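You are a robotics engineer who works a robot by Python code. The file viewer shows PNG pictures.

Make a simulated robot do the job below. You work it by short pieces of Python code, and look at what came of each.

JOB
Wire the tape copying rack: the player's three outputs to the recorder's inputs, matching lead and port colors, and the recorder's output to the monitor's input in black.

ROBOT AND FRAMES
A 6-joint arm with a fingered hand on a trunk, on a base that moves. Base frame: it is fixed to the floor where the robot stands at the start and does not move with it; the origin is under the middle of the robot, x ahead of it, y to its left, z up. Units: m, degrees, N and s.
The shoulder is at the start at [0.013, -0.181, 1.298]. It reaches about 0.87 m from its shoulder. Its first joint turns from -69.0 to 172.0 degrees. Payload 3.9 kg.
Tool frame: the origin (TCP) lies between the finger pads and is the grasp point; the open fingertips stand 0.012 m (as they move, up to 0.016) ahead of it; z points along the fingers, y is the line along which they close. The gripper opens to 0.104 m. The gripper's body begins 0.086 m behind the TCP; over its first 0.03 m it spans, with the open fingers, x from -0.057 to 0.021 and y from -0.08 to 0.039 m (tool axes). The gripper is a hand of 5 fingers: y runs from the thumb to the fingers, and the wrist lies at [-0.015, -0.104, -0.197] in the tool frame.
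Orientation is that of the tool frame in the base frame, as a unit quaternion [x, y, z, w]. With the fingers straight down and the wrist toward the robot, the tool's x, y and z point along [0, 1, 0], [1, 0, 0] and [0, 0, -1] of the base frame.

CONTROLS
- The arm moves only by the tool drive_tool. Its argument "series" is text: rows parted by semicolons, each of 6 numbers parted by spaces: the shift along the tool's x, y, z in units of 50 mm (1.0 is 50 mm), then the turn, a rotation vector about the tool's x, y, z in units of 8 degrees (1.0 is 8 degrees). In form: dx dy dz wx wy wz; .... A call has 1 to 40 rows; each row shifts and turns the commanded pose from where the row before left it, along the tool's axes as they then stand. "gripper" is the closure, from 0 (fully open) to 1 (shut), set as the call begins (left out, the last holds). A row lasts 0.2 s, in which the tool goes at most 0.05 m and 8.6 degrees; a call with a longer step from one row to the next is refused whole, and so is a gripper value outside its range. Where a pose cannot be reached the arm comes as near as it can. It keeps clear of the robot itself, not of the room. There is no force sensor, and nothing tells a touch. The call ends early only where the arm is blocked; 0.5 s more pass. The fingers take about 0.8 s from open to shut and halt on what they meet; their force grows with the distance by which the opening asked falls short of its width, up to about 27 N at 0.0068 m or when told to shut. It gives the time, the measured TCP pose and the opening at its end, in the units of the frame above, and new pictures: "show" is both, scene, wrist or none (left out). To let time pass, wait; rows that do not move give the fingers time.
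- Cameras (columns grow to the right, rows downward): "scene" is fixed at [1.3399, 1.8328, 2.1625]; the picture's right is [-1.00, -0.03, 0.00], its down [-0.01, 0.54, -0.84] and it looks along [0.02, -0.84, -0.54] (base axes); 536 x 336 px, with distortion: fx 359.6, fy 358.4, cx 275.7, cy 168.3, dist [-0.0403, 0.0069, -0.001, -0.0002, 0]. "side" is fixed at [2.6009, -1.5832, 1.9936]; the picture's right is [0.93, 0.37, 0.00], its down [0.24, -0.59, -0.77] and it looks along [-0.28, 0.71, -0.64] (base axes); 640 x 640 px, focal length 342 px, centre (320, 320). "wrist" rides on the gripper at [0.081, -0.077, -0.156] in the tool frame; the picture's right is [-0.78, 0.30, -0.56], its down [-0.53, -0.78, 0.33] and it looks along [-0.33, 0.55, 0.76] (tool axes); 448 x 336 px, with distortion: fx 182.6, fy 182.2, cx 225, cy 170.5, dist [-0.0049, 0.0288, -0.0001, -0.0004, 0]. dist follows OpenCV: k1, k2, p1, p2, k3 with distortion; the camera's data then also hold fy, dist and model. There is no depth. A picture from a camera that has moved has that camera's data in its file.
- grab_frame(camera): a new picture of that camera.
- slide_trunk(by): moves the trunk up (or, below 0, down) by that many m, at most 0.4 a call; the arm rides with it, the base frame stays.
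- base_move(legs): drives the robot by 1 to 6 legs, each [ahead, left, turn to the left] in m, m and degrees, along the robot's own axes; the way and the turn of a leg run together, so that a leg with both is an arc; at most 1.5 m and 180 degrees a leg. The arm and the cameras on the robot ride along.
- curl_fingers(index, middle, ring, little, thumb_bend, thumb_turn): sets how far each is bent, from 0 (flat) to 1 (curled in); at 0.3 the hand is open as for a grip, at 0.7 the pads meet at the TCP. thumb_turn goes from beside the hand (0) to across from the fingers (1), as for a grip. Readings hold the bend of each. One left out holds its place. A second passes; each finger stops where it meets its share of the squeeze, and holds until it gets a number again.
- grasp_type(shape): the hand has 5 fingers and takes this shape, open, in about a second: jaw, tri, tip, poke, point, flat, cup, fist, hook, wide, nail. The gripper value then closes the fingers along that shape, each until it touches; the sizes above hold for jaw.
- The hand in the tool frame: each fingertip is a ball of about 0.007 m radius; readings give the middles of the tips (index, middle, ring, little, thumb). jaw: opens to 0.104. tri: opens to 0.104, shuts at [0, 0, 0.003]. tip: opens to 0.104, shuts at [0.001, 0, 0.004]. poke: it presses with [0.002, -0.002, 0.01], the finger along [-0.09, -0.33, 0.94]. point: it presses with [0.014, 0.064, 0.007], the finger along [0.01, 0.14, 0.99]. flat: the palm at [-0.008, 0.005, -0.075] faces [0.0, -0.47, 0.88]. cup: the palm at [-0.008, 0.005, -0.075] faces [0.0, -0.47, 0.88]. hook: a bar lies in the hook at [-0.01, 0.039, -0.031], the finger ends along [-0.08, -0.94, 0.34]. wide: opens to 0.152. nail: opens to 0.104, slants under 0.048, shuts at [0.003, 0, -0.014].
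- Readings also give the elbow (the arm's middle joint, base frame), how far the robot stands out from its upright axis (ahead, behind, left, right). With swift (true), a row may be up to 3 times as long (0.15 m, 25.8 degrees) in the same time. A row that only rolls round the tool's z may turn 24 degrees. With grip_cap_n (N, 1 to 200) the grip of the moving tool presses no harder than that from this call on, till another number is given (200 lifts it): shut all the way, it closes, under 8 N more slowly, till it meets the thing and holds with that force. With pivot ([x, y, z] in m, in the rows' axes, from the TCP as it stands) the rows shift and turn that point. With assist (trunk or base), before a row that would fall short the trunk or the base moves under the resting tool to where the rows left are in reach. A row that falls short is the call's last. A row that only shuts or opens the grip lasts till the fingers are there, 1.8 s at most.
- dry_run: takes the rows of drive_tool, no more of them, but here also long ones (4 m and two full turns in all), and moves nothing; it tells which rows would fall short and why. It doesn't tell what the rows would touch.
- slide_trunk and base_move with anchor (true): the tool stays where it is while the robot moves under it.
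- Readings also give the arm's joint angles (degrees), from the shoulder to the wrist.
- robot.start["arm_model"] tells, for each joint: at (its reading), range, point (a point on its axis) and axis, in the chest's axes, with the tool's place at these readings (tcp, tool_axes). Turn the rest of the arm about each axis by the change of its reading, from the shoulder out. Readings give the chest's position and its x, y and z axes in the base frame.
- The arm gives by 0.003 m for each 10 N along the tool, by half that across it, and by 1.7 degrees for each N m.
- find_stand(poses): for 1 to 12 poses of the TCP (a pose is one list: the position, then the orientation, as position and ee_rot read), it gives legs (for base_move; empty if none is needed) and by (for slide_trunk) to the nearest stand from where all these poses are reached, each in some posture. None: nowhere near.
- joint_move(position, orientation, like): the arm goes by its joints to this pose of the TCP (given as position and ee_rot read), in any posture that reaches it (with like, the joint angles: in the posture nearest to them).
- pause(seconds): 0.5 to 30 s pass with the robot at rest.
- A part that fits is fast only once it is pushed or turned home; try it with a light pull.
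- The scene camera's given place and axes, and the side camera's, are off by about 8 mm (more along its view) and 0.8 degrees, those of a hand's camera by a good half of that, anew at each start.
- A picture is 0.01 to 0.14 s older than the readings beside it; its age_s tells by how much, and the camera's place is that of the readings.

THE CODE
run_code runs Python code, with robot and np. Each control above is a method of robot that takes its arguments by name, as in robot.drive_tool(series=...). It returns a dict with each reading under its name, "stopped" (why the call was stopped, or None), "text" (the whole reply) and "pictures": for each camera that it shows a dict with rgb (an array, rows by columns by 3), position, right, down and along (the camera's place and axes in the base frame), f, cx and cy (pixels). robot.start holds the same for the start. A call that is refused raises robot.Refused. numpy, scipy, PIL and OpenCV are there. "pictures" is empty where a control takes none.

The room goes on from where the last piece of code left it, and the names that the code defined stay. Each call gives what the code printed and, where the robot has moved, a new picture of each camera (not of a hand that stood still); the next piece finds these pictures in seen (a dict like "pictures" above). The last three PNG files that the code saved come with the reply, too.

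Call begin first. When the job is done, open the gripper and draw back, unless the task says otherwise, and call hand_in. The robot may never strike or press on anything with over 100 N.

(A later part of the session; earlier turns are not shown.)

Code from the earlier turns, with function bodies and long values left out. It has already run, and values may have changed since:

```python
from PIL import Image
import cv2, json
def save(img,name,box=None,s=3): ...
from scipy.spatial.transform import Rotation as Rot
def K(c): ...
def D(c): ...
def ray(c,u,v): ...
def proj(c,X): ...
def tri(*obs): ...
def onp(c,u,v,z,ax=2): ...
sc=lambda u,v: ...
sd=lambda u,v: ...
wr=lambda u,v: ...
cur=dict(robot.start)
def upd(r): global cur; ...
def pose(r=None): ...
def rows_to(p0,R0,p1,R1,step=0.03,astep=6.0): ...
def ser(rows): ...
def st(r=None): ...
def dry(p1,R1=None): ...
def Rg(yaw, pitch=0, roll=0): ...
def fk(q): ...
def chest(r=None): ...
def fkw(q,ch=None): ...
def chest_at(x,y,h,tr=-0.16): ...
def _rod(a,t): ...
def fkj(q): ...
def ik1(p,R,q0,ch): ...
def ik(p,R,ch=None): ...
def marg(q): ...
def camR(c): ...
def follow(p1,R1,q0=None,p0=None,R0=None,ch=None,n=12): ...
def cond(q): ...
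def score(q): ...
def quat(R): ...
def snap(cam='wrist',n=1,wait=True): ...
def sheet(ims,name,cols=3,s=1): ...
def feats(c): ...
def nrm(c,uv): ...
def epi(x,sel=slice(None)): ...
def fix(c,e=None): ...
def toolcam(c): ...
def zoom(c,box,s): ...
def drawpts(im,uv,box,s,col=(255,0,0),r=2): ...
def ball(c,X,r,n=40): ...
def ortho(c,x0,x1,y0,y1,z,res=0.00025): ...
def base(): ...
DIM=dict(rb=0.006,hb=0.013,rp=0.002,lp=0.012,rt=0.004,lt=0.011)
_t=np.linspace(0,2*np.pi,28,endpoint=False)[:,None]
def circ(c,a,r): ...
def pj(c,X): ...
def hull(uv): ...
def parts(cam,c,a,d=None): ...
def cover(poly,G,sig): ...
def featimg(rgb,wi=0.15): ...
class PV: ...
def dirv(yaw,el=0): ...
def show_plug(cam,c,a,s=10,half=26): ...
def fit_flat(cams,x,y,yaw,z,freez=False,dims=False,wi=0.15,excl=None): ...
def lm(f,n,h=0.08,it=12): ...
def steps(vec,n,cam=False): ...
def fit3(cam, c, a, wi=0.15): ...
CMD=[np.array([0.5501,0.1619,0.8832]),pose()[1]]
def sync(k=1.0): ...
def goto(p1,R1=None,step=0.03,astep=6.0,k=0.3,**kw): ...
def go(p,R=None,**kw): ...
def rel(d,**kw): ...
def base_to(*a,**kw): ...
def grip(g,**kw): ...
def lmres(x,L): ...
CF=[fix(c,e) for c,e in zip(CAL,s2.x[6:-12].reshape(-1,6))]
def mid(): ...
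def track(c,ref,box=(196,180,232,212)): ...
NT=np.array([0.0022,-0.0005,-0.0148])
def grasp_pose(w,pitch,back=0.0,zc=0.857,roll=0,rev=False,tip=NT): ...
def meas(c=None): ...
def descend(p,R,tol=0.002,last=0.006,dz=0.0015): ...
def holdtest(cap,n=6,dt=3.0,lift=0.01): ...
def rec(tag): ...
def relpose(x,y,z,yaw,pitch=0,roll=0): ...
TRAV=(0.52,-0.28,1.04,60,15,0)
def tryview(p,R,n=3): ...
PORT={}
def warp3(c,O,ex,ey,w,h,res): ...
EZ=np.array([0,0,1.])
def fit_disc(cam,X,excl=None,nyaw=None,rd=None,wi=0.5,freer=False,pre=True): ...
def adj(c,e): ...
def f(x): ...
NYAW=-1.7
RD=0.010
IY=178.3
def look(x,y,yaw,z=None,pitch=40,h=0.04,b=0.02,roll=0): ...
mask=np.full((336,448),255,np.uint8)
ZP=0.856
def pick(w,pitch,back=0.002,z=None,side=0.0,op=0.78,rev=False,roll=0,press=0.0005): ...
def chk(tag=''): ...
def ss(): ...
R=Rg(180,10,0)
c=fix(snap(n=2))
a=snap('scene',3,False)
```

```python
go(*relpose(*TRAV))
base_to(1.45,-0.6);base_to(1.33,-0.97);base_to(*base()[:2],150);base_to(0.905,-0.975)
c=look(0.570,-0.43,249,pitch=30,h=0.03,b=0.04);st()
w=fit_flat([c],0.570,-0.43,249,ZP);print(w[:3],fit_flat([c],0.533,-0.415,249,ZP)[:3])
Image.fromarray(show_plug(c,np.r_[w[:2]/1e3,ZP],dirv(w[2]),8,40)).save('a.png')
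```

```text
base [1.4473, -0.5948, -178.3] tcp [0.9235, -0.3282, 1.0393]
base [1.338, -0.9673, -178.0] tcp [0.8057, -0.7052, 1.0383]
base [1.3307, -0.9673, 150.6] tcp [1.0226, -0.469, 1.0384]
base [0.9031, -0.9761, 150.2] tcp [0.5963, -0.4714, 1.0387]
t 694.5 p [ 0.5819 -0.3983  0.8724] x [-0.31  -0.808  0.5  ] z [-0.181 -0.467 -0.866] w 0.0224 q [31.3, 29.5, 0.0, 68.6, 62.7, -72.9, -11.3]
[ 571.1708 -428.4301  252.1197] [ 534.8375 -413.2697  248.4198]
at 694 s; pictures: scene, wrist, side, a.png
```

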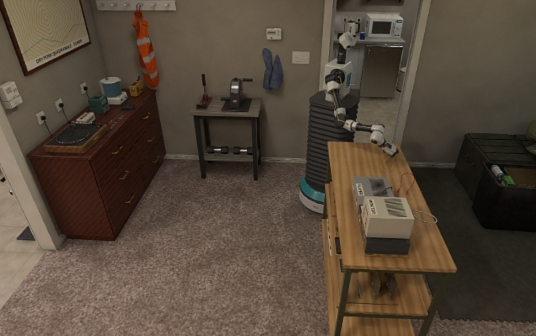

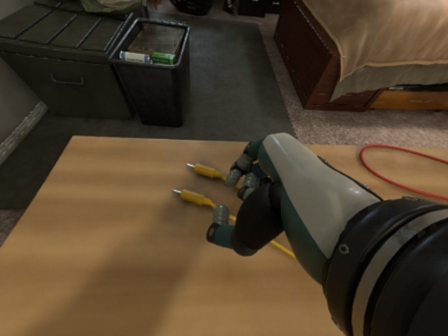

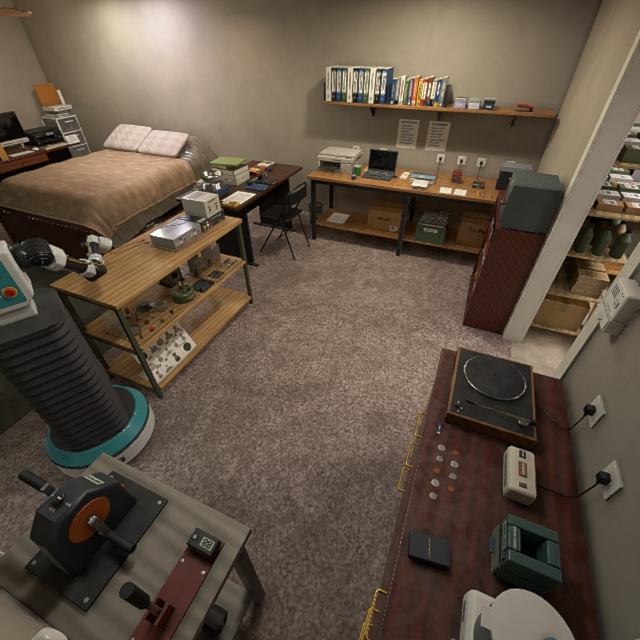

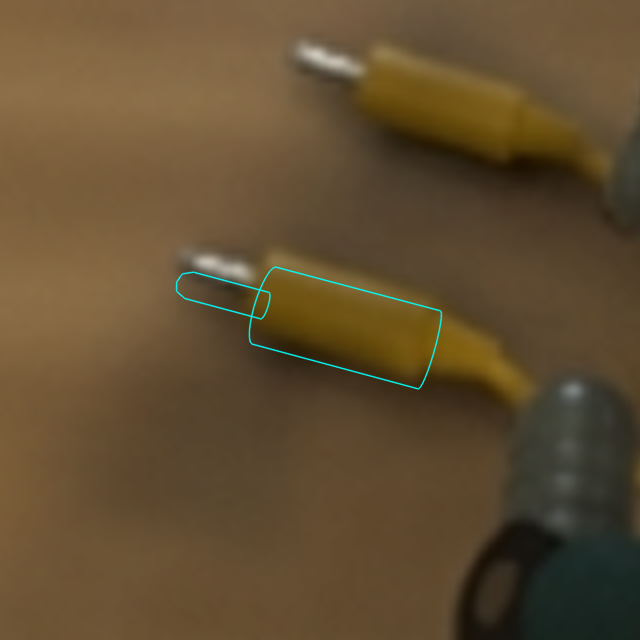

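```python
class PV:
    def __init__(s,cam,c,a,pad=3.5,excl=None,wi=0.15):
        s.cam=cam;ps=parts(cam,c,a);al=np.concatenate(ps);lo=np.floor(al.min(0)-6).astype(int);hi=np.ceil(al.max(0)+6).astype(int)
        lo=np.maximum(lo,0);hi=np.minimum(hi,[447,335])
        X,Y=np.meshgrid(np.arange(lo[0],hi[0]+1),np.arange(lo[1],hi[1]+1));G=np.c_[X.ravel(),Y.ravel()].astype(float)
        dd=np.minimum(cover(ps[0],G,1)[1],cover(ps[1],G,1)[1]);ok=dd<pad
        if excl is not None: ok&=excl[G[:,1].astype(int),G[:,0].astype(int)]>0
        s.G=G[ok];I_=(cam['rgb'][s.G[:,1].astype(int),s.G[:,0].astype(int)]/255.)**1.5
        m=I_.mean(1,keepdims=True);s.F=np.c_[(I_-m)*1.5,m*1.0]/max(m.mean(),0.05)
        s.w=np.where(cover(ps[1],s.G,1)[1]<1.0,0.55,1.0)[:,None]
    def res(s,c,a,d=None,sig=0.7):
        d=d or DIM;ps=parts(s.cam,c,a,d);(b,db),(p,dp),(t,dt)=[cover(x,s.G,sig) for x in ps]
        b=np.maximum(b,t)
        if (s.cam['position']-c)@a>d['hb']: b=b*(1-p)
        else: p=p*(1-b)
        u0,u1=pj(s.cam,np.array([c,c+a*0.01]));e=(u1-u0)/np.linalg.norm(u1-u0);nn=np.array([-e[1],e[0]])
        sc=np.clip((s.G-u0)@nn/5.0,-1,1);al=(s.G-u0)@e/20;cr=(s.G-u0)@nn/10;bg=1-b-p
        A=np.c_[b,b*sc,b*sc*sc,p,bg,bg*al,bg*cr,bg*al*cr,bg*al*al]*s.w
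        w=np.linalg.solve(A.T@A+1e-6*np.eye(A.shape[1]),A.T@(s.F*s.w))
        return (A@w-s.F*s.w).ravel()
def pin_blob(cam,c,a,rad=7):
    u=pj(cam,c+a*(DIM['hb']+DIM['lp']*0.55))[0];x0,y0=np.round(u).astype(int)
    sub=cam['rgb'][max(y0-rad-6,0):y0+rad+7,max(x0-rad-6,0):x0+rad+7].astype(np.float32);B=sub[:,:,2]
    t=cv2.GaussianBlur(B,(0,0),1.2)-cv2.GaussianBlur(B,(0,0),3.5);t[:6]=0;t[-6:]=0;t[:,:6]=0;t[:,-6:]=0
    wgt=np.maximum(t-0.4*t.max(),0);Y,X=np.indices(t.shape)
    return np.array([(wgt*X).sum()/wgt.sum()+max(x0-rad-6,0),(wgt*Y).sum()/wgt.sum()+max(y0-rad-6,0)])
def fit_flat(cams,x,y,yaw,z,freez=False,dims=False,wi=0,excl=None,stages=((1.5,4.5),(1.0,3.2),(0.75,2.6))):
    v=np.array([x*1e3,y*1e3,yaw,z*1e3]+[DIM[k]*1e3 for k in('rb','hb','rp','lp')]);free=[0,1,2]+([3] if freez else [])+([4,5,6,7] if dims else [])
    def un(w):
        u=v.copy();u[free]=w;d=dict(DIM,rb=u[4]/1e3,hb=u[5]/1e3,rp=u[6]/1e3,lp=u[7]/1e3);return u[[0,1,3]]/1e3,dirv(u[2]),d
    for sig,pad in stages:
        c,a,d=un(v[free]);pv=[PV(cam,c,a,pad,excl=mask if excl is None else excl) for cam in cams];v0=v[free].copy()
        v[free]=v0+lm(lambda w:np.concatenate([p.res(*un(v0+w),sig=sig) for p in pv]),len(free))
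    return v
w=fit_flat([c],0.570,-0.43,249,ZP);print(w[:3],fit_flat([c],0.533,-0.415,249,ZP)[:3])
print(fit_flat([CF[i] for i in (3,4,6,10,11)],0.5338,-0.414,-111,0.856,True,True))
print(fit_flat([CF[i] for i in (4,5,8,9,10,11)],0.570,-0.429,-111,0.856,True,True))
print(fit_flat([CF[i] for i in (0,1,4,5,6,7)],0.738,-0.095,170,0.856,True,True))
print(fit_flat([CF[i] for i in (0,3,6,7)],0.629,0.032,67,0.856,True,True))
Image.fromarray(show_plug(c,np.r_[w[:2]/1e3,ZP],dirv(w[2]),10,26)).save('a.png')
```

```text
[ 568.4652 -428.8387  247.063 ] [ 531.0487 -414.1491  247.2687]
[ 532.1653 -414.5145 -111.4674  858.1783    6.0606   12.1801    1.2835
   12.9751]
[ 570.2782 -429.8008 -112.4719  856.6485    6.1177   13.2332   -1.1132
   10.0264]
[736.2545 -97.2487 166.7089 856.9585   5.6654  13.0323   0.2932  10.2581]
[ 630.2381   35.9128   70.1609  855.332     5.1981    9.4493    4.0437
 1334.5199]
at 694 s; pictures: a.png
```

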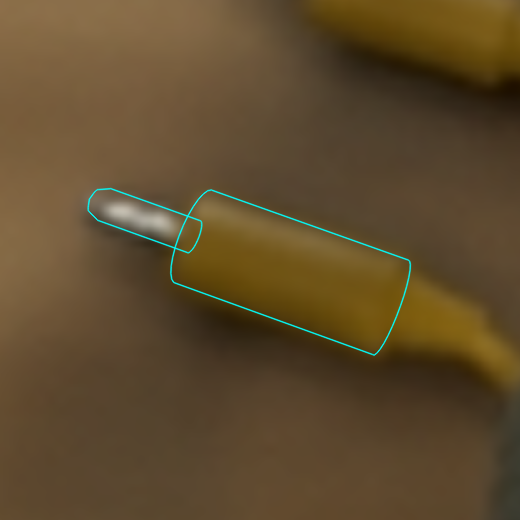

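```python
maskc=np.full((336,448),255,np.uint8)
cv2.fillPoly(maskc,[np.array([[219,191],[221,180],[230,165],[245,145],[262,130],[300,128],[385,190],[448,190],[448,336],[335,336],[300,270],[275,245],[245,260],[225,252],[207,240],[208,226],[212,218],[212,205],[217,198],[224,196],[231,199],[235,205],[238,205],[238,196],[232,194]])],0)
def exact_tool(c):
    # tool pose implied by this (fixed) camera
    tc=toolcam(c);R=camR(c)@camR(tc).T;return c['position']-R@tc['position'],R
def avgcam(c):
    # average the two independent noisy readings of the pose
    p1,R=exact_tool(c);d=dict(c);d['position']=c['position']+(c['tool'][0]-p1)/2;return d
def S2(n=2,wait=True): return avgcam(fix(snap(n=n,wait=wait)))
def to_tool(c,X,a):
    p,R=exact_tool(c);return R.T@(X-p),R.T@a
def ang(a): return np.degrees(np.arctan2(a[2],a[0])).round(2),np.degrees(np.arcsin(a[1])).round(2)
c0,h=pick(w,30,back=0.004,side=-0.0005,press=0.0015);c0=avgcam(c0)
w0=fit_flat([c0],w[0]/1e3,w[1]/1e3,w[2],ZP);print(w0[:3]);X,a=to_tool(c0,np.r_[w0[:2]/1e3,ZP],dirv(w0[2]));print('open',X*1e3,ang(a))
grip(1.0,grip_cap_n=5);upd(robot.pause(seconds=1));c1=S2(3)
w1=fit_flat([c1],w0[0]/1e3,w0[1]/1e3,w0[2],ZP,excl=maskc);X1,a1=to_tool(c1,np.r_[w1[:2]/1e3,ZP],dirv(w1[2]));print('closed',X1*1e3,ang(a1),cur['gripper_width'],cur['fingertips'][0],cur['fingertips'][4])
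rel([0,0,0.012]);upd(robot.pause(seconds=1));c2=S2(3)
def fit_hand(c,X,a,free='azp',excl=None,stages=((1.0,3.0),(0.75,2.6))):
    tc=toolcam(c);ey=np.array([0,1.,0])
    for sig,pad in stages:
        up=np.cross(a,ey);up/=np.linalg.norm(up);lat=np.cross(up,a)
        def un(w):
            d=dict(zip(free,w));Rr=Rot.from_rotvec(np.radians(ey*d.get('p',0)*2+up*d.get('w',0)*2)).as_matrix()
            return X+(a*d.get('a',0)+up*d.get('z',0)+lat*d.get('y',0))/1e3,Rr@a
        pv=PV(tc,X,a,pad,excl=maskc if excl is None else excl)
        X,a=un(lm(lambda w:pv.res(*un(w),sig=sig),len(free)))
    return X,a
for fr in ('azp','ayw','ayp'):
    X2,a2=fit_hand(c2,X1,a1,fr);print(fr,X2*1e3,ang(a2),cur['gripper_width'])
print(cur['fingertips'][0],cur['fingertips'][4])
sheet([show_plug(toolcam(c0),X,a,9,24),show_plug(toolcam(c1),X1,a1,9,24),show_plug(toolcam(c2),X2,a2,9,24)],'a.png',3)
```

```text
!! pose error [-0.0011  0.0008  0.0051] chest axes: [[-0.8669, 0.4982, -0.0179], [-0.4983, -0.867, 0.0027], [-0.0142, 0.0113, 0.9998]]
contact, err 0.0047 above goal 0.0097
tip z above axis 0.011
[ 566.035  -428.3425  245.089 ]
open [ 1.5312  1.2184 -3.2708] (np.float64(30.06), np.float64(1.96))
closed [ 5.101  -1.1046 -7.3973] (np.float64(30.11), np.float64(1.93)) 0.0055 [0.0025, 0.0087, -0.0128] [0.0028, -0.0129, -0.0165]
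azp [ 4.8353 -1.0994 -6.6298] (np.float64(30.01), np.float64(1.93)) 0.0051
ayw [ 5.1684 -1.7175 -7.3582] (np.float64(30.11), np.float64(2.9)) 0.0051
ayp [ 5.1442 -1.4394 -7.3724] (np.float64(30.16), np.float64(1.93)) 0.0051
[0.004, 0.0085, -0.0135] [0.0028, -0.0129, -0.0165]
at 704 s; pictures: scene, wrist, side, a.png
```

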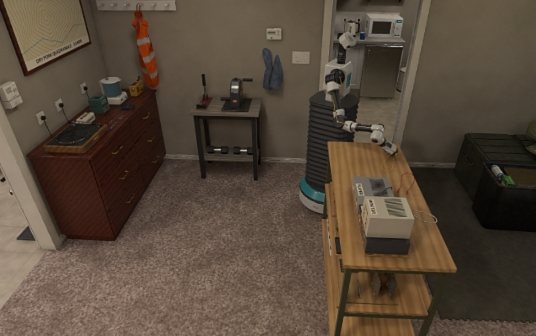

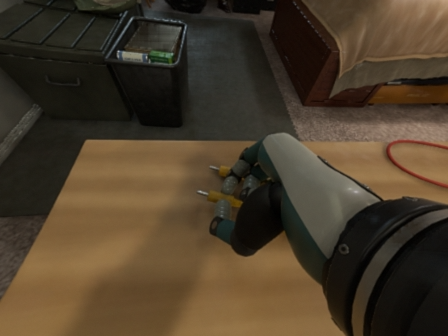

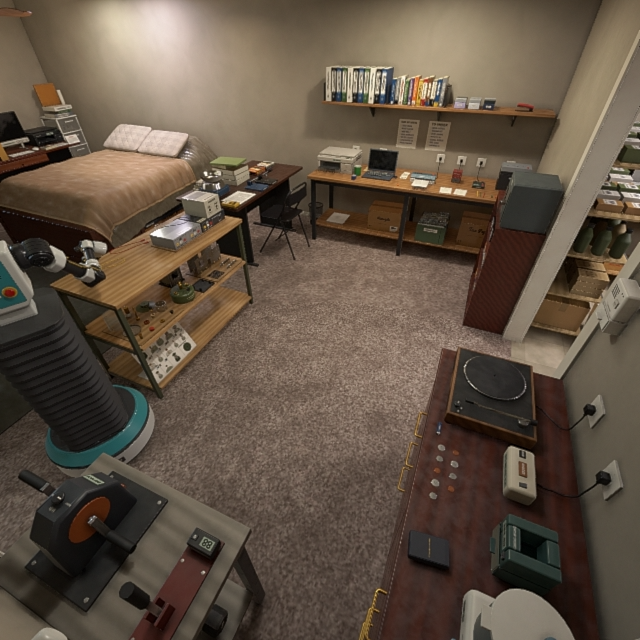

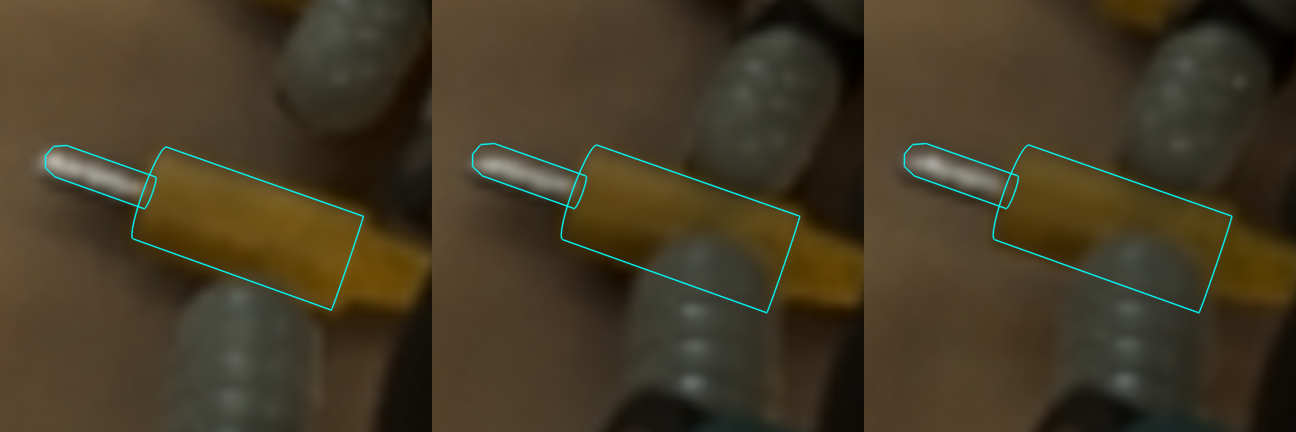

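```python
rel([0,0,-0.011]);grip(0.76);rel([0,0,0.02])
r=upd(robot.curl_fingers(middle=1.0,ring=1.0,little=1.0));print(cur['shape'],cur['bend'],cur['fingertips'],cur['gripper_width'])
c=look(w[0]/1e3,w[1]/1e3,w[2],pitch=30,h=0.025,b=0.035);w=fit_flat([c],w[0]/1e3,w[1]/1e3,w[2],ZP);print(w[:3],cur['bend'])
def down_on(w,pitch,back=0.003,z=None,side=0.0,press=0.001,rev=False,roll=0):
    z=z or ZP
    p,R=grasp_pose(w,pitch,zc=z+0.001+0.0018*min(pitch/30,1.3)-press,back=back,rev=rev,roll=roll);p=p+R[:,1]*side
    go(p+[0,0,0.02],R);e=descend(p,R,last=0.010,tol=0.002,dz=0.002);tz=(meas()[0]+R@NT)[2];print('pitch',pitch,'tip z above axis',round(tz-z,4))
    return S2(2),tz-z
ims=[]
for pitch in (42,36,30):
    c0,h=down_on(w,pitch,side=0.001);ims.append(zoom(c0,(185,160,265,230),5))
    if h<0.004:break
    rel([0,0,0.012])
sheet(ims,'a.png',3)
```

```text
fingers [0.71, 0.97, 0.98, 0.99, 0.5, 1.0] [[0.0015, 0.0201, -0.0139], [-0.0095, -0.0052, -0.0538], [-0.0246, -0.0079, -0.0599], [-0.0364, -0.0089, -0.0658], [0.0037, -0.0204, -0.015]] 0.0258
[ 569.6818 -430.3629  248.5642] [0.71, 1.0, 0.99, 1.0, 0.5, 1.0]
contact, err 0.0024 above goal 0.0044
pitch 42 tip z above axis 0.0068
down, err 0.0012
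pitch 36 tip z above axis 0.0033
at 723 s; pictures: scene, wrist, side, a.png
```

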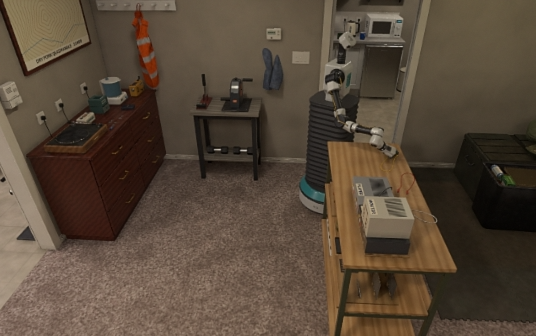

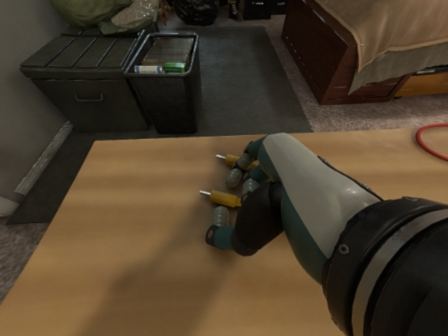

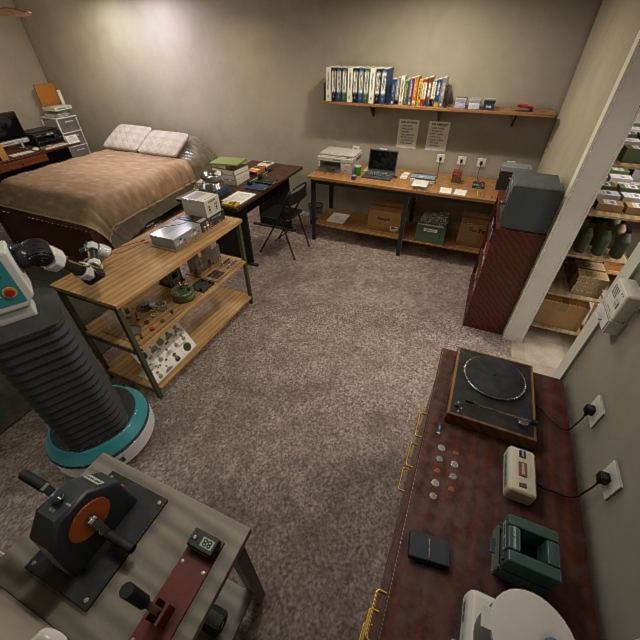

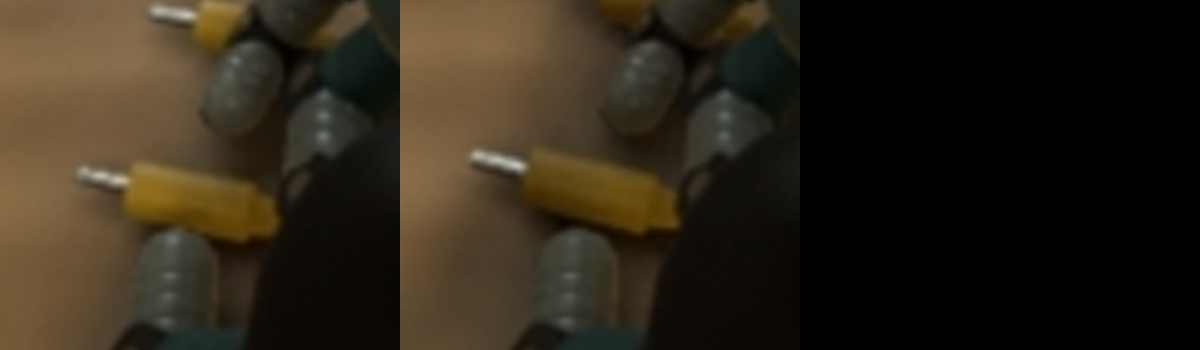

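```python
def close_meas(w,z=None,lift=0.012,show=True):
    z=z or ZP
    c0=S2(2);w0=fit_flat([c0],w[0]/1e3,w[1]/1e3,w[2],z);X,a=to_tool(c0,np.r_[w0[:2]/1e3,z],dirv(w0[2]));print('open',X*1e3,ang(a))
    grip(1.0,grip_cap_n=5);upd(robot.pause(seconds=1));c1=S2(3)
    p,R=exact_tool(c1);Xg=p+R@np.array([X[0],-0.0018,X[2]]);yg=np.degrees(np.arctan2(R[1,0],R[0,0]))
    w1=fit_flat([c1],Xg[0],Xg[1],yg,z,excl=maskc);X1,a1=to_tool(c1,np.r_[w1[:2]/1e3,z],dirv(w1[2]));print('closed',X1*1e3,ang(a1),cur['shape'],cur['gripper_width'],cur['fingertips'][0],cur['fingertips'][4])
    rel([0,0,lift]);upd(robot.pause(seconds=1));c2=S2(3)
    for fr in ('ayw','ayp','azp'):
        X2,a2=fit_hand(c2,X1,a1,fr);print(fr,X2*1e3,ang(a2),cur['gripper_width'])
    print(cur['fingertips'][0],cur['fingertips'][4])
    if show: sheet([show_plug(toolcam(c0),X,a,9,24),show_plug(toolcam(c1),X1,a1,9,24),show_plug(toolcam(c2),X2,a2,9,24)],'a.png',3)
    return dict(c0=c0,c1=c1,c2=c2,X1=X1,a1=a1,X=X2,a=a2)
G=close_meas(w)
```

```text
open [ 3.4624 -0.4403 -9.9585] (np.float64(35.92), np.float64(2.8))
closed [ 3.6242 -1.4024 -9.6153] (np.float64(36.01), np.float64(2.46)) nail 0.0048 [0.0037, 0.0082, -0.0129] [0.003, -0.013, -0.0145]
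ayw [ 3.2182 -2.0174 -9.9104] (np.float64(36.01), np.float64(3.02)) 0.0049
ayp [ 3.1175 -1.3656 -9.979 ] (np.float64(39.25), np.float64(2.46)) 0.0049
azp [ 3.0334 -1.4228 -9.6257] (np.float64(38.06), np.float64(2.46)) 0.0049
[0.0037, 0.0082, -0.0129] [0.003, -0.013, -0.0145]
at 729 s; pictures: scene, wrist, side, a.png
```

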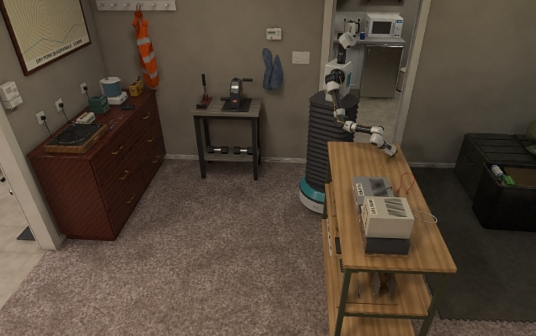

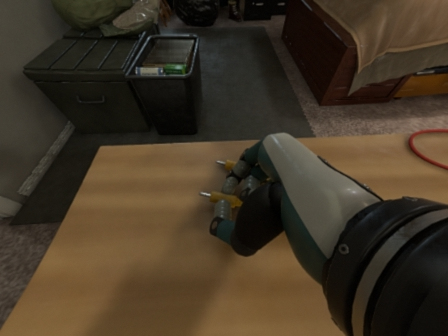

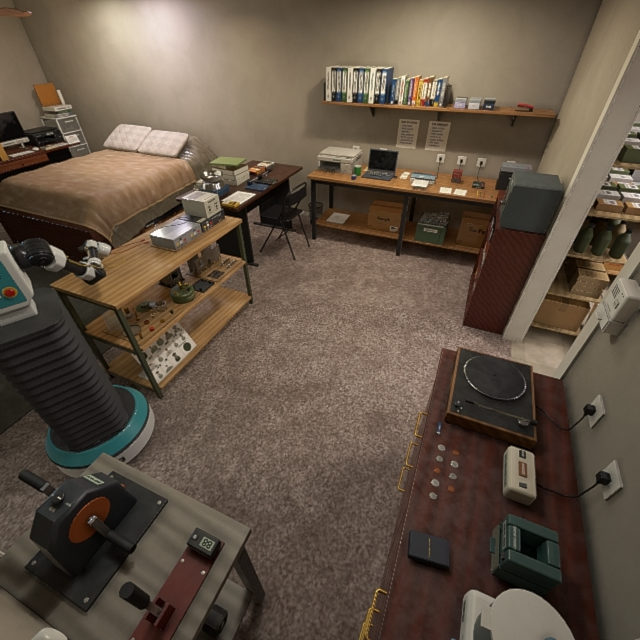

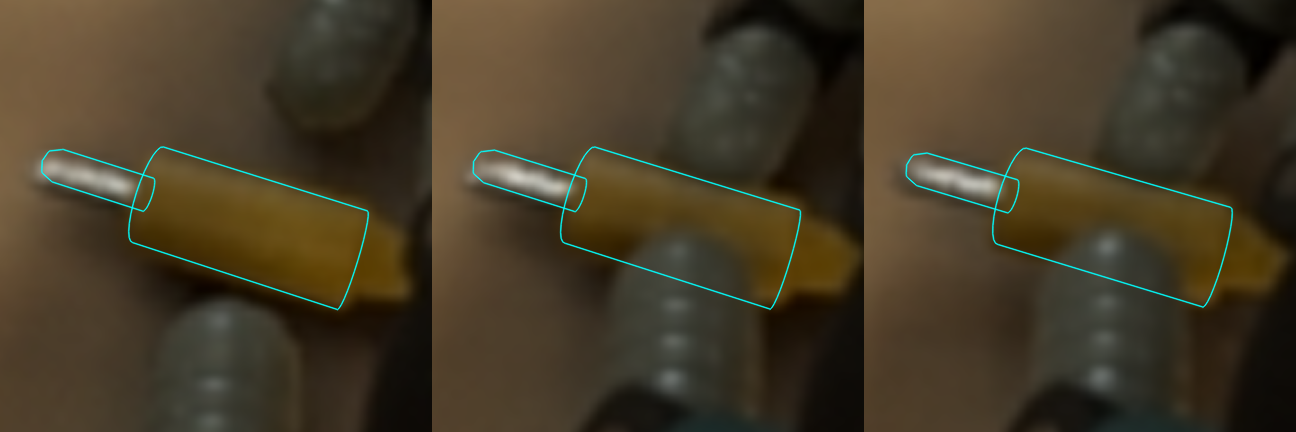

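```python
T=[]
def chk(tag=''):
    c=S2(1);T.append(c);print(tag,cur['time'],cur['gripper_width'])
    if cur['gripper_width']<0.003: raise Exception('grip changed')
    return c
go(CMD[0]+[0.01,0.01,0.08],step=0.008);chk();upd(robot.pause(seconds=8));chk()
go(*relpose(0.55,-0.32,0.96,60,36),step=0.008,astep=3);chk()
base_to(1.15,-0.97);chk()
base_to(1.36,-0.8,165);chk()
base_to(1.42,-0.5,180);chk()
sheet([zoom(c,(185,170,245,225),5) for c in T],'a.png',3)
```

```text
732.1 0.0049
 740.6 0.0049
 744.8 0.0049
base [1.1467, -0.9663, 150.0] tcp [0.8284, -0.417, 0.9592]
 748.6 0.0049
base [1.3602, -0.8005, 165.1] tcp [0.9116, -0.3503, 0.9597]
 753.4 0.0049
base [1.4195, -0.4983, 179.6] tcp [0.8734, -0.1786, 0.9586]
 758.0 0.005
at 758 s; pictures: scene, wrist, side, a.png
```

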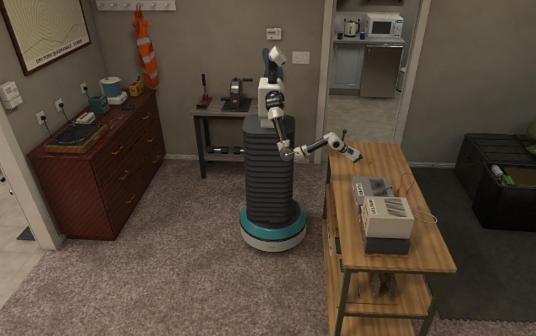

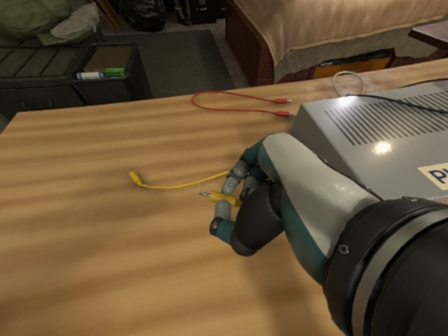

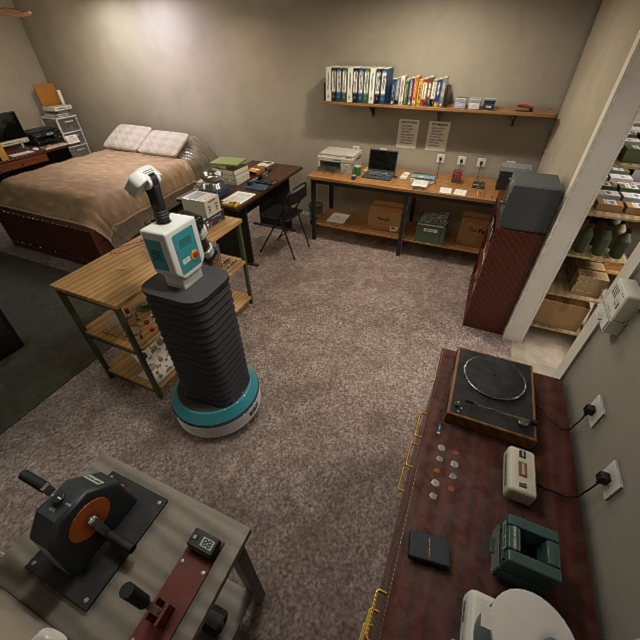

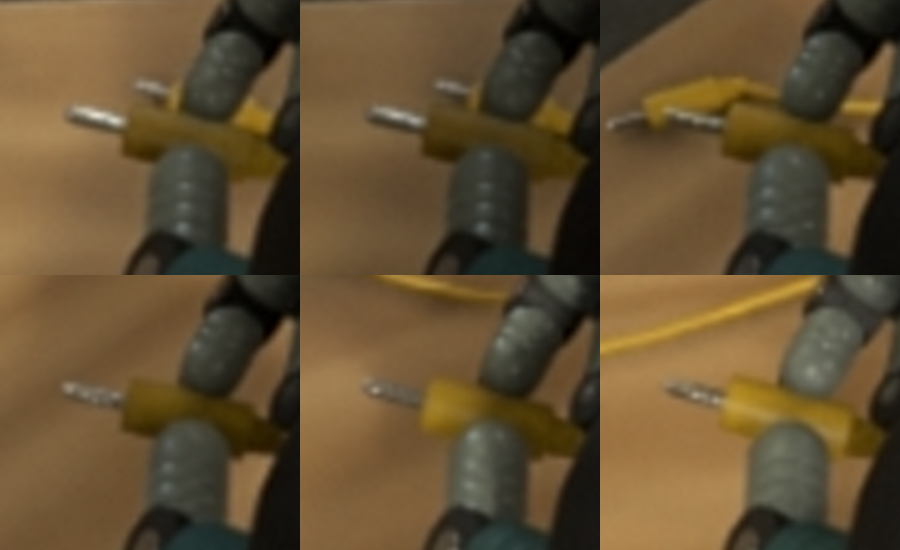

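```python
c=S2(4)
for fr in ('ayw','ayp','azp'):
    X2,a2=fit_hand(c,G['X'],G['a'],fr);print(fr,X2*1e3,ang(a2),(X2+a2*0.026)*1e3)
imA=show_plug(toolcam(c),X2,a2,12,24);G['X'],G['a']=X2,a2
def Rins(a,roll,yaw=None,el=0):
    # tool orientation that puts the held plug's axis a (tool frame) on the insertion heading
    y=np.array([0,1.,0]);y=y-a*(a@y);y/=np.linalg.norm(y);Bt=np.stack([a,y,np.cross(a,y)],1)
    Bw=Rg(IY if yaw is None else yaw,el,0)@Rot.from_euler('x',roll,degrees=True).as_matrix()
    return Bw@Bt.T
NP=dirv(NYAW);LT=0.026
def ins_pose(port,X,a,gap,roll,du=0,dv=0):
    R=Rins(a,roll);tip=PORT[port]+NP*gap+np.cross(EZ,NP)*du+EZ*dv
    return tip-R@(X+a*LT),R
ch0=chest();b0=base()
def ch_for(x,y,h):
    Rz=Rot.from_euler('z',h-b0[2],degrees=True).as_matrix();return np.array([x,y,0])+Rz@(ch0[0]-np.array([b0[0],b0[1],0])),Rz@ch0[1]
p,R=ins_pose('PY',X2,a2,0.0,22)
for bx,by,bh in ((1.42,-0.25,180),(1.45,-0.3,180),(1.5,-0.3,180),(1.45,-0.35,180),(1.4,-0.35,170),(1.4,-0.4,165)):
    q=ik1(p,R,[5,20,0,100,-20,-70,110],ch_for(bx,by,bh));print(bx,by,bh,None if q is None else (q.round(),round(cond(q),3),round(marg(q))))
Image.fromarray(imA).save('a.png')
```

```text
ayw [ 3.648  -5.6584 -9.1445] (np.float64(38.06), np.float64(13.9)) [23.5189  0.5867  6.4139]
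ayp [ 4.1315 -5.288  -8.7051] (np.float64(14.23), np.float64(2.46)) [29.3092 -4.1716 -2.321 ]
azp [ 1.5207 -1.2564 -2.3325] (np.float64(19.29), np.float64(2.46)) [26.0364 -0.14    6.2497]
1.42 -0.25 180 (array([ 11.,  33.,   0., 102.,  17., -95., 102.]), np.float64(0.094), 20)
1.45 -0.3 180 (array([ 18.,  35.,   0.,  89.,  19., -90.,  97.]), np.float64(0.1), 25)
1.5 -0.3 180 (array([ 30.,  29.,   0.,  75.,  12., -87.,  90.]), np.float64(0.103), 28)
1.45 -0.35 180 (array([ 20.,  40.,   0.,  82.,  24., -85.,  93.]), np.float64(0.091), 30)
1.4 -0.35 170 (array([ 25.,  29.,   0.,  84.,  16., -89.,  85.]), np.float64(0.11), 26)
1.4 -0.4 165 (array([ 36.,  24.,   0.,  68.,  13., -83.,  75.]), np.float64(0.098), 32)
at 759 s; pictures: scene, wrist, side, a.png
```

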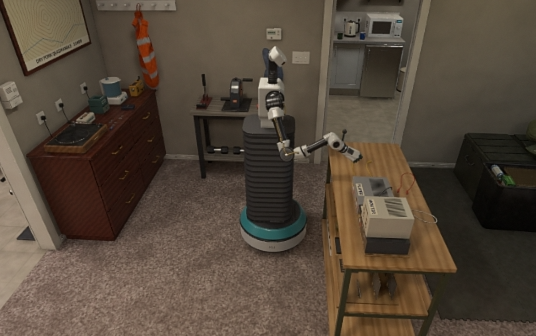

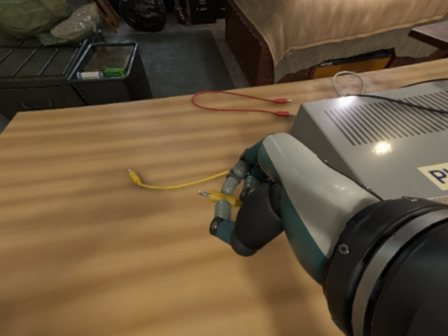

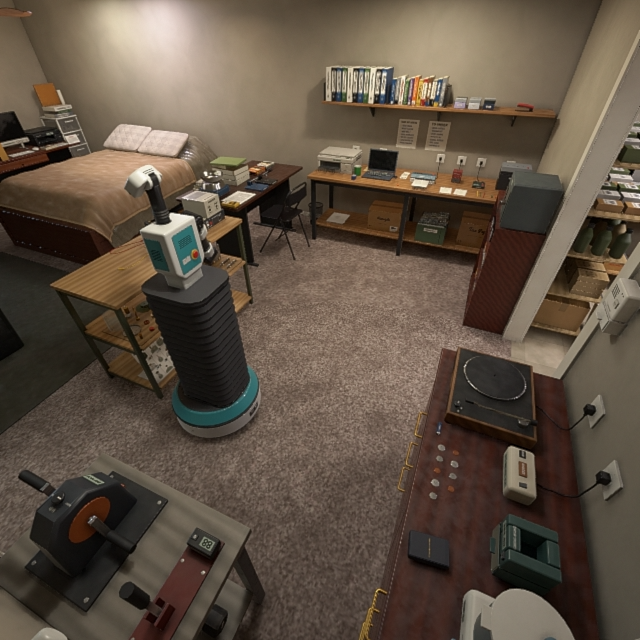

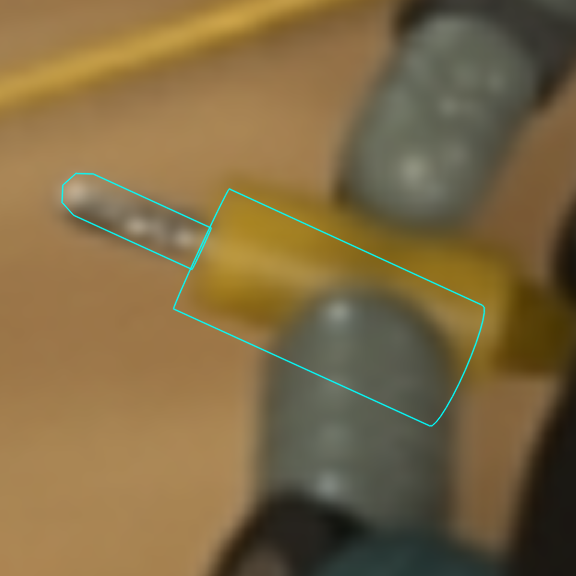

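```python
def avec(pitch,yaw=0): return np.array([np.cos(np.radians(pitch))*np.cos(np.radians(yaw)),np.sin(np.radians(yaw)),np.sin(np.radians(pitch))*np.cos(np.radians(yaw))])
tipT=np.array([24.1,-0.45,5.8])/1e3;aT=avec(36.5,1.0);XT=tipT-aT*LT
ROLL=22
p,R=ins_pose('PY',XT,aT,0.06,ROLL)
go([0.96,-0.08,0.97],Rg(185,36,10),step=0.01,astep=4);chk()
base_to(1.47,-0.29);chk()
go(p+[0,0,0.03],R,step=0.01,astep=4);chk()
p,R=ins_pose('PY',XT,aT,0.02,ROLL);go(p,R,step=0.008);c=S2(3);st()
def show_ins(c,port,X,a,s=12,box=(170,168,240,218),others=True):
    im=zoom(c,box,s);tc=toolcam(c)
    def pl(uv,col): cv2.polylines(im,[np.round((uv-box[:2])*s*16).astype(np.int32)],True,col,1,cv2.LINE_AA,4)
    for pp in parts(tc,X,a)[:2]: pl(pp,(0,255,255))
    ey=np.cross(EZ,NP)
    for r in (RD,0.0024): pl(pj(c,PORT[port]+r*(np.cos(_t)*ey+np.sin(_t)*EZ)),(0,255,0))
    return im
Image.fromarray(show_ins(c,'PY',XT,aT)).save('a.png')
```

```text
762.4 0.005
base [1.4715, -0.2903, 179.5] tcp [1.0113, 0.1326, 0.971]
 766.2 0.005
 768.4 0.005
t 771.5 p [0.9668 0.1739 0.8869] x [-0.799  0.232  0.554] z [-0.601 -0.293 -0.743] w 0.005 q [7.7, 32.8, 0.0, 97.2, 11.9, -74.8, 113.3]
at 771 s; pictures: scene, wrist, side, a.png
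```

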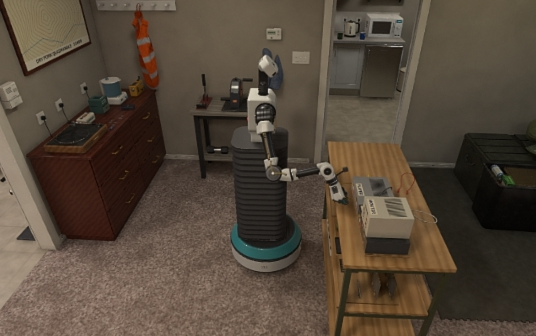

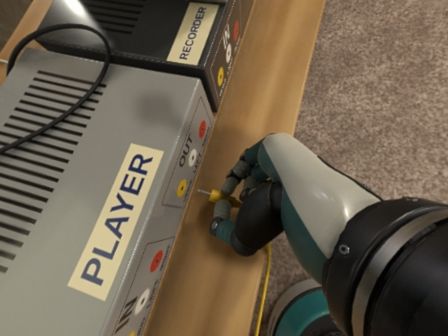

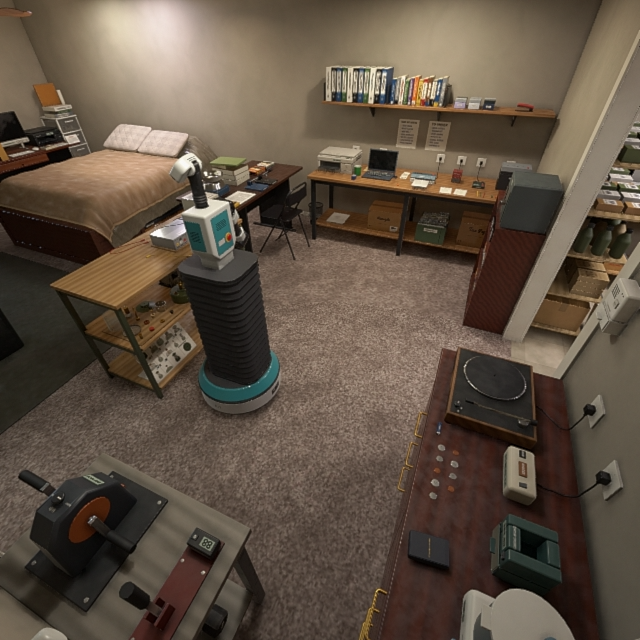

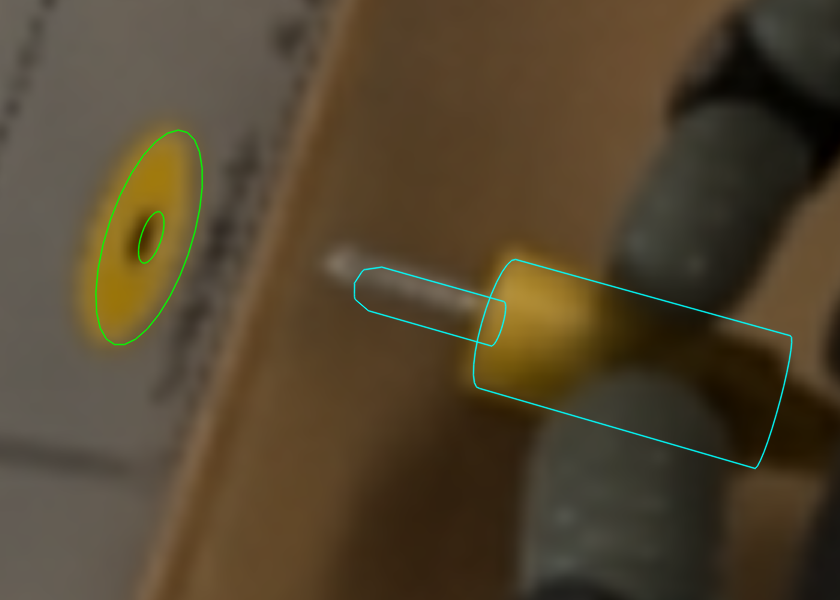

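```python
seq=[G['c2'],T[5],T[-3],T[-2],T[-1],c]
def grid(c,box=(190,172,242,216),s=8):
    im=zoom(c,box,s)
    for u in range(box[0],box[2],5): cv2.line(im,(int((u-box[0])*s),0),(int((u-box[0])*s),8),(255,255,255),1)
    for u in range(195,box[2],10):
        for v in range(175,box[3],10): cv2.circle(im,(int((u-box[0])*s),int((v-box[1])*s)),1,(0,255,255),-1)
    return im
sheet([grid(x) for x in seq],'a.png',3)
for x in seq: print(x['tips'][0],x['tips'][4])
```

```text
[ 0.0037  0.0082 -0.0129] [ 0.003  -0.013  -0.0145]
[ 0.0037  0.0082 -0.0129] [ 0.003  -0.013  -0.0145]
[ 0.0037  0.0082 -0.0129] [ 0.003  -0.013  -0.0145]
[ 0.0037  0.0082 -0.0129] [ 0.003  -0.013  -0.0145]
[ 0.0037  0.0082 -0.0129] [ 0.003  -0.013  -0.0145]
[ 0.0037  0.0082 -0.0129] [ 0.003  -0.013  -0.0145]
at 771 s; pictures: a.png
```

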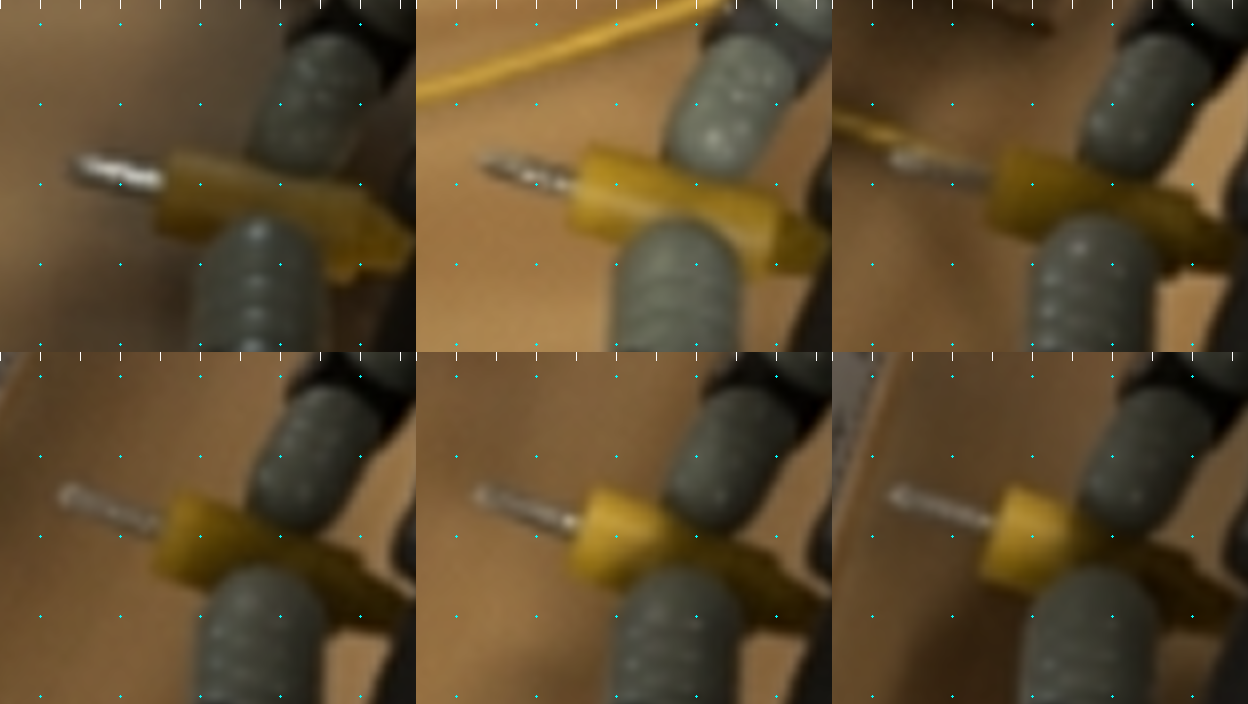

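```python
PIN=np.array([3.4,-1.3,-9.7])/1e3
def hand_pose(v,piv=None):
    # v: slide mm, pitch deg, yaw deg
    a=avec(v[1],v[2]);return (PIN if piv is None else piv)+a*v[0]/1e3,a
def fit_h(c,v0,free=(0,1),piv=None,excl=None,stages=((1.0,3.0),(0.75,2.6)),ret=False):
    tc=toolcam(c);v=np.array(v0,float);sc=np.array([1,2.,2.])[list(free)]
    for sig,pad in stages:
        pv=PV(tc,*hand_pose(v,piv),pad,excl=maskc if excl is None else excl);v1=v.copy()
        def un(w):
            u=v1.copy();u[list(free)]+=w*sc;return u
        v=un(lm(lambda w:pv.res(*hand_pose(un(w),piv),sig=sig),len(free)))
    r=pv.res(*hand_pose(v,piv),sig=sig)
    return (v,np.sqrt((r**2).mean())) if ret else v
DIM.update(lp=0.014,hb=0.013,rp=0.0018);LT=0.027
for x in [G['c1']]+seq:
    print([np.round(np.r_[fit_h(x,v0,fr,ret=True)],3).tolist() for v0,fr in (([0,32,1],(0,1)),([0,36,3],(0,2)),([0,30,2],(0,1,2)))])
v=fit_h(c,[0,28,1]);v2=fit_h(c,[0,36,5],(0,2))
sheet([show_plug(toolcam(c),*hand_pose(x),12,24) for x in (v,v2)],'a.png',2)
```

```text
[[-0.199, 33.834, 1.0, 0.11], [-0.266, 36.0, 2.112, 0.11], [-0.051, 48.271, 7.892, 0.107]]
[[-0.699, 36.073, 1.0, 0.108], [-0.722, 36.0, 1.224, 0.108], [-0.504, 47.605, 6.429, 0.106]]
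[[-1.174, 30.729, 1.0, 0.13], [-1.254, 36.0, -1.676, 0.133], [-1.121, 32.218, -2.247, 0.126]]
[[1.314, 42.005, 1.0, 0.209], [1.515, 36.0, -0.149, 0.205], [-10.731, 94.847, 22.986, 0.197]]
[[-8.445, 10.16, 1.0, 0.183], [-8.455, 36.0, 16.933, 0.186], [-8.423, 58.079, 24.255, 0.179]]
[[-0.539, -19.012, 1.0, 0.182], [-0.906, 36.0, 31.561, 0.179], [-0.542, 45.73, 33.624, 0.178]]
[[2.571, -11.021, 1.0, 0.263], [-0.675, 36.0, 32.89, 0.234], [0.382, 53.616, 32.604, 0.235]]
at 771 s; pictures: a.png
```

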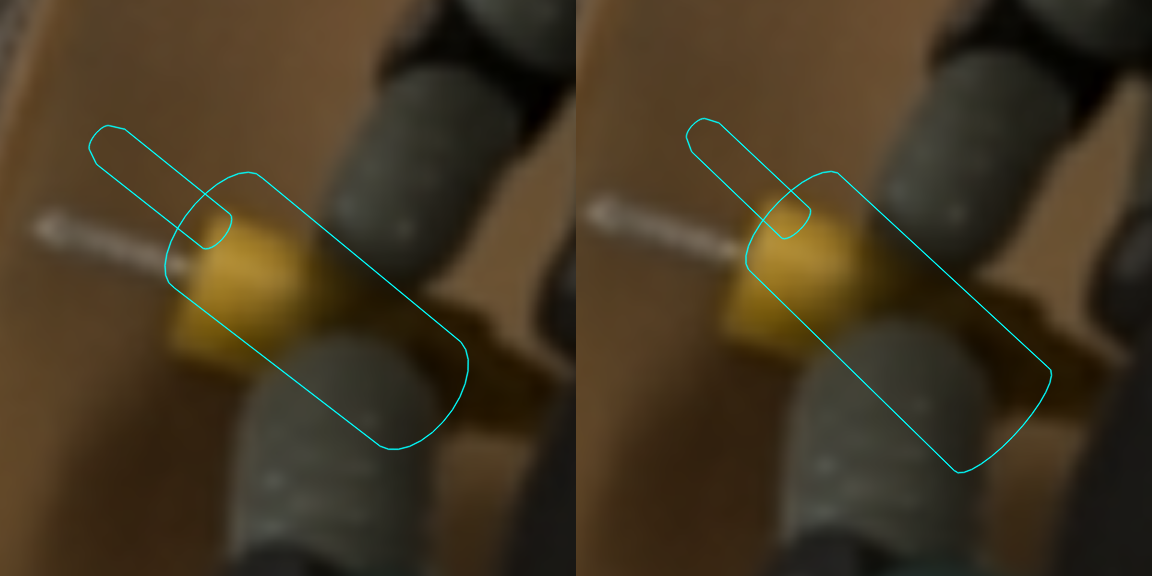

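```python
def chan(c,kind='br'):
    f=c['rgb'].astype(np.float32)+4;s=f.sum(2)
    return {'br':(f[:,:,0]+f[:,:,1]-2*f[:,:,2])/s,'rg':(f[:,:,0]-f[:,:,1])/s}[kind]
def chimg(c,kind,lo,hi):
    x=np.clip((chan(c,kind)-lo)/(hi-lo),0,1);return dict(c,rgb=np.repeat((x*255).astype(np.uint8)[:,:,None],3,2))
sheet([grid(chimg(x,'br',0,0.95)) for x in seq],'a.png',3)
```

```text
at 771 s; pictures: a.png
```

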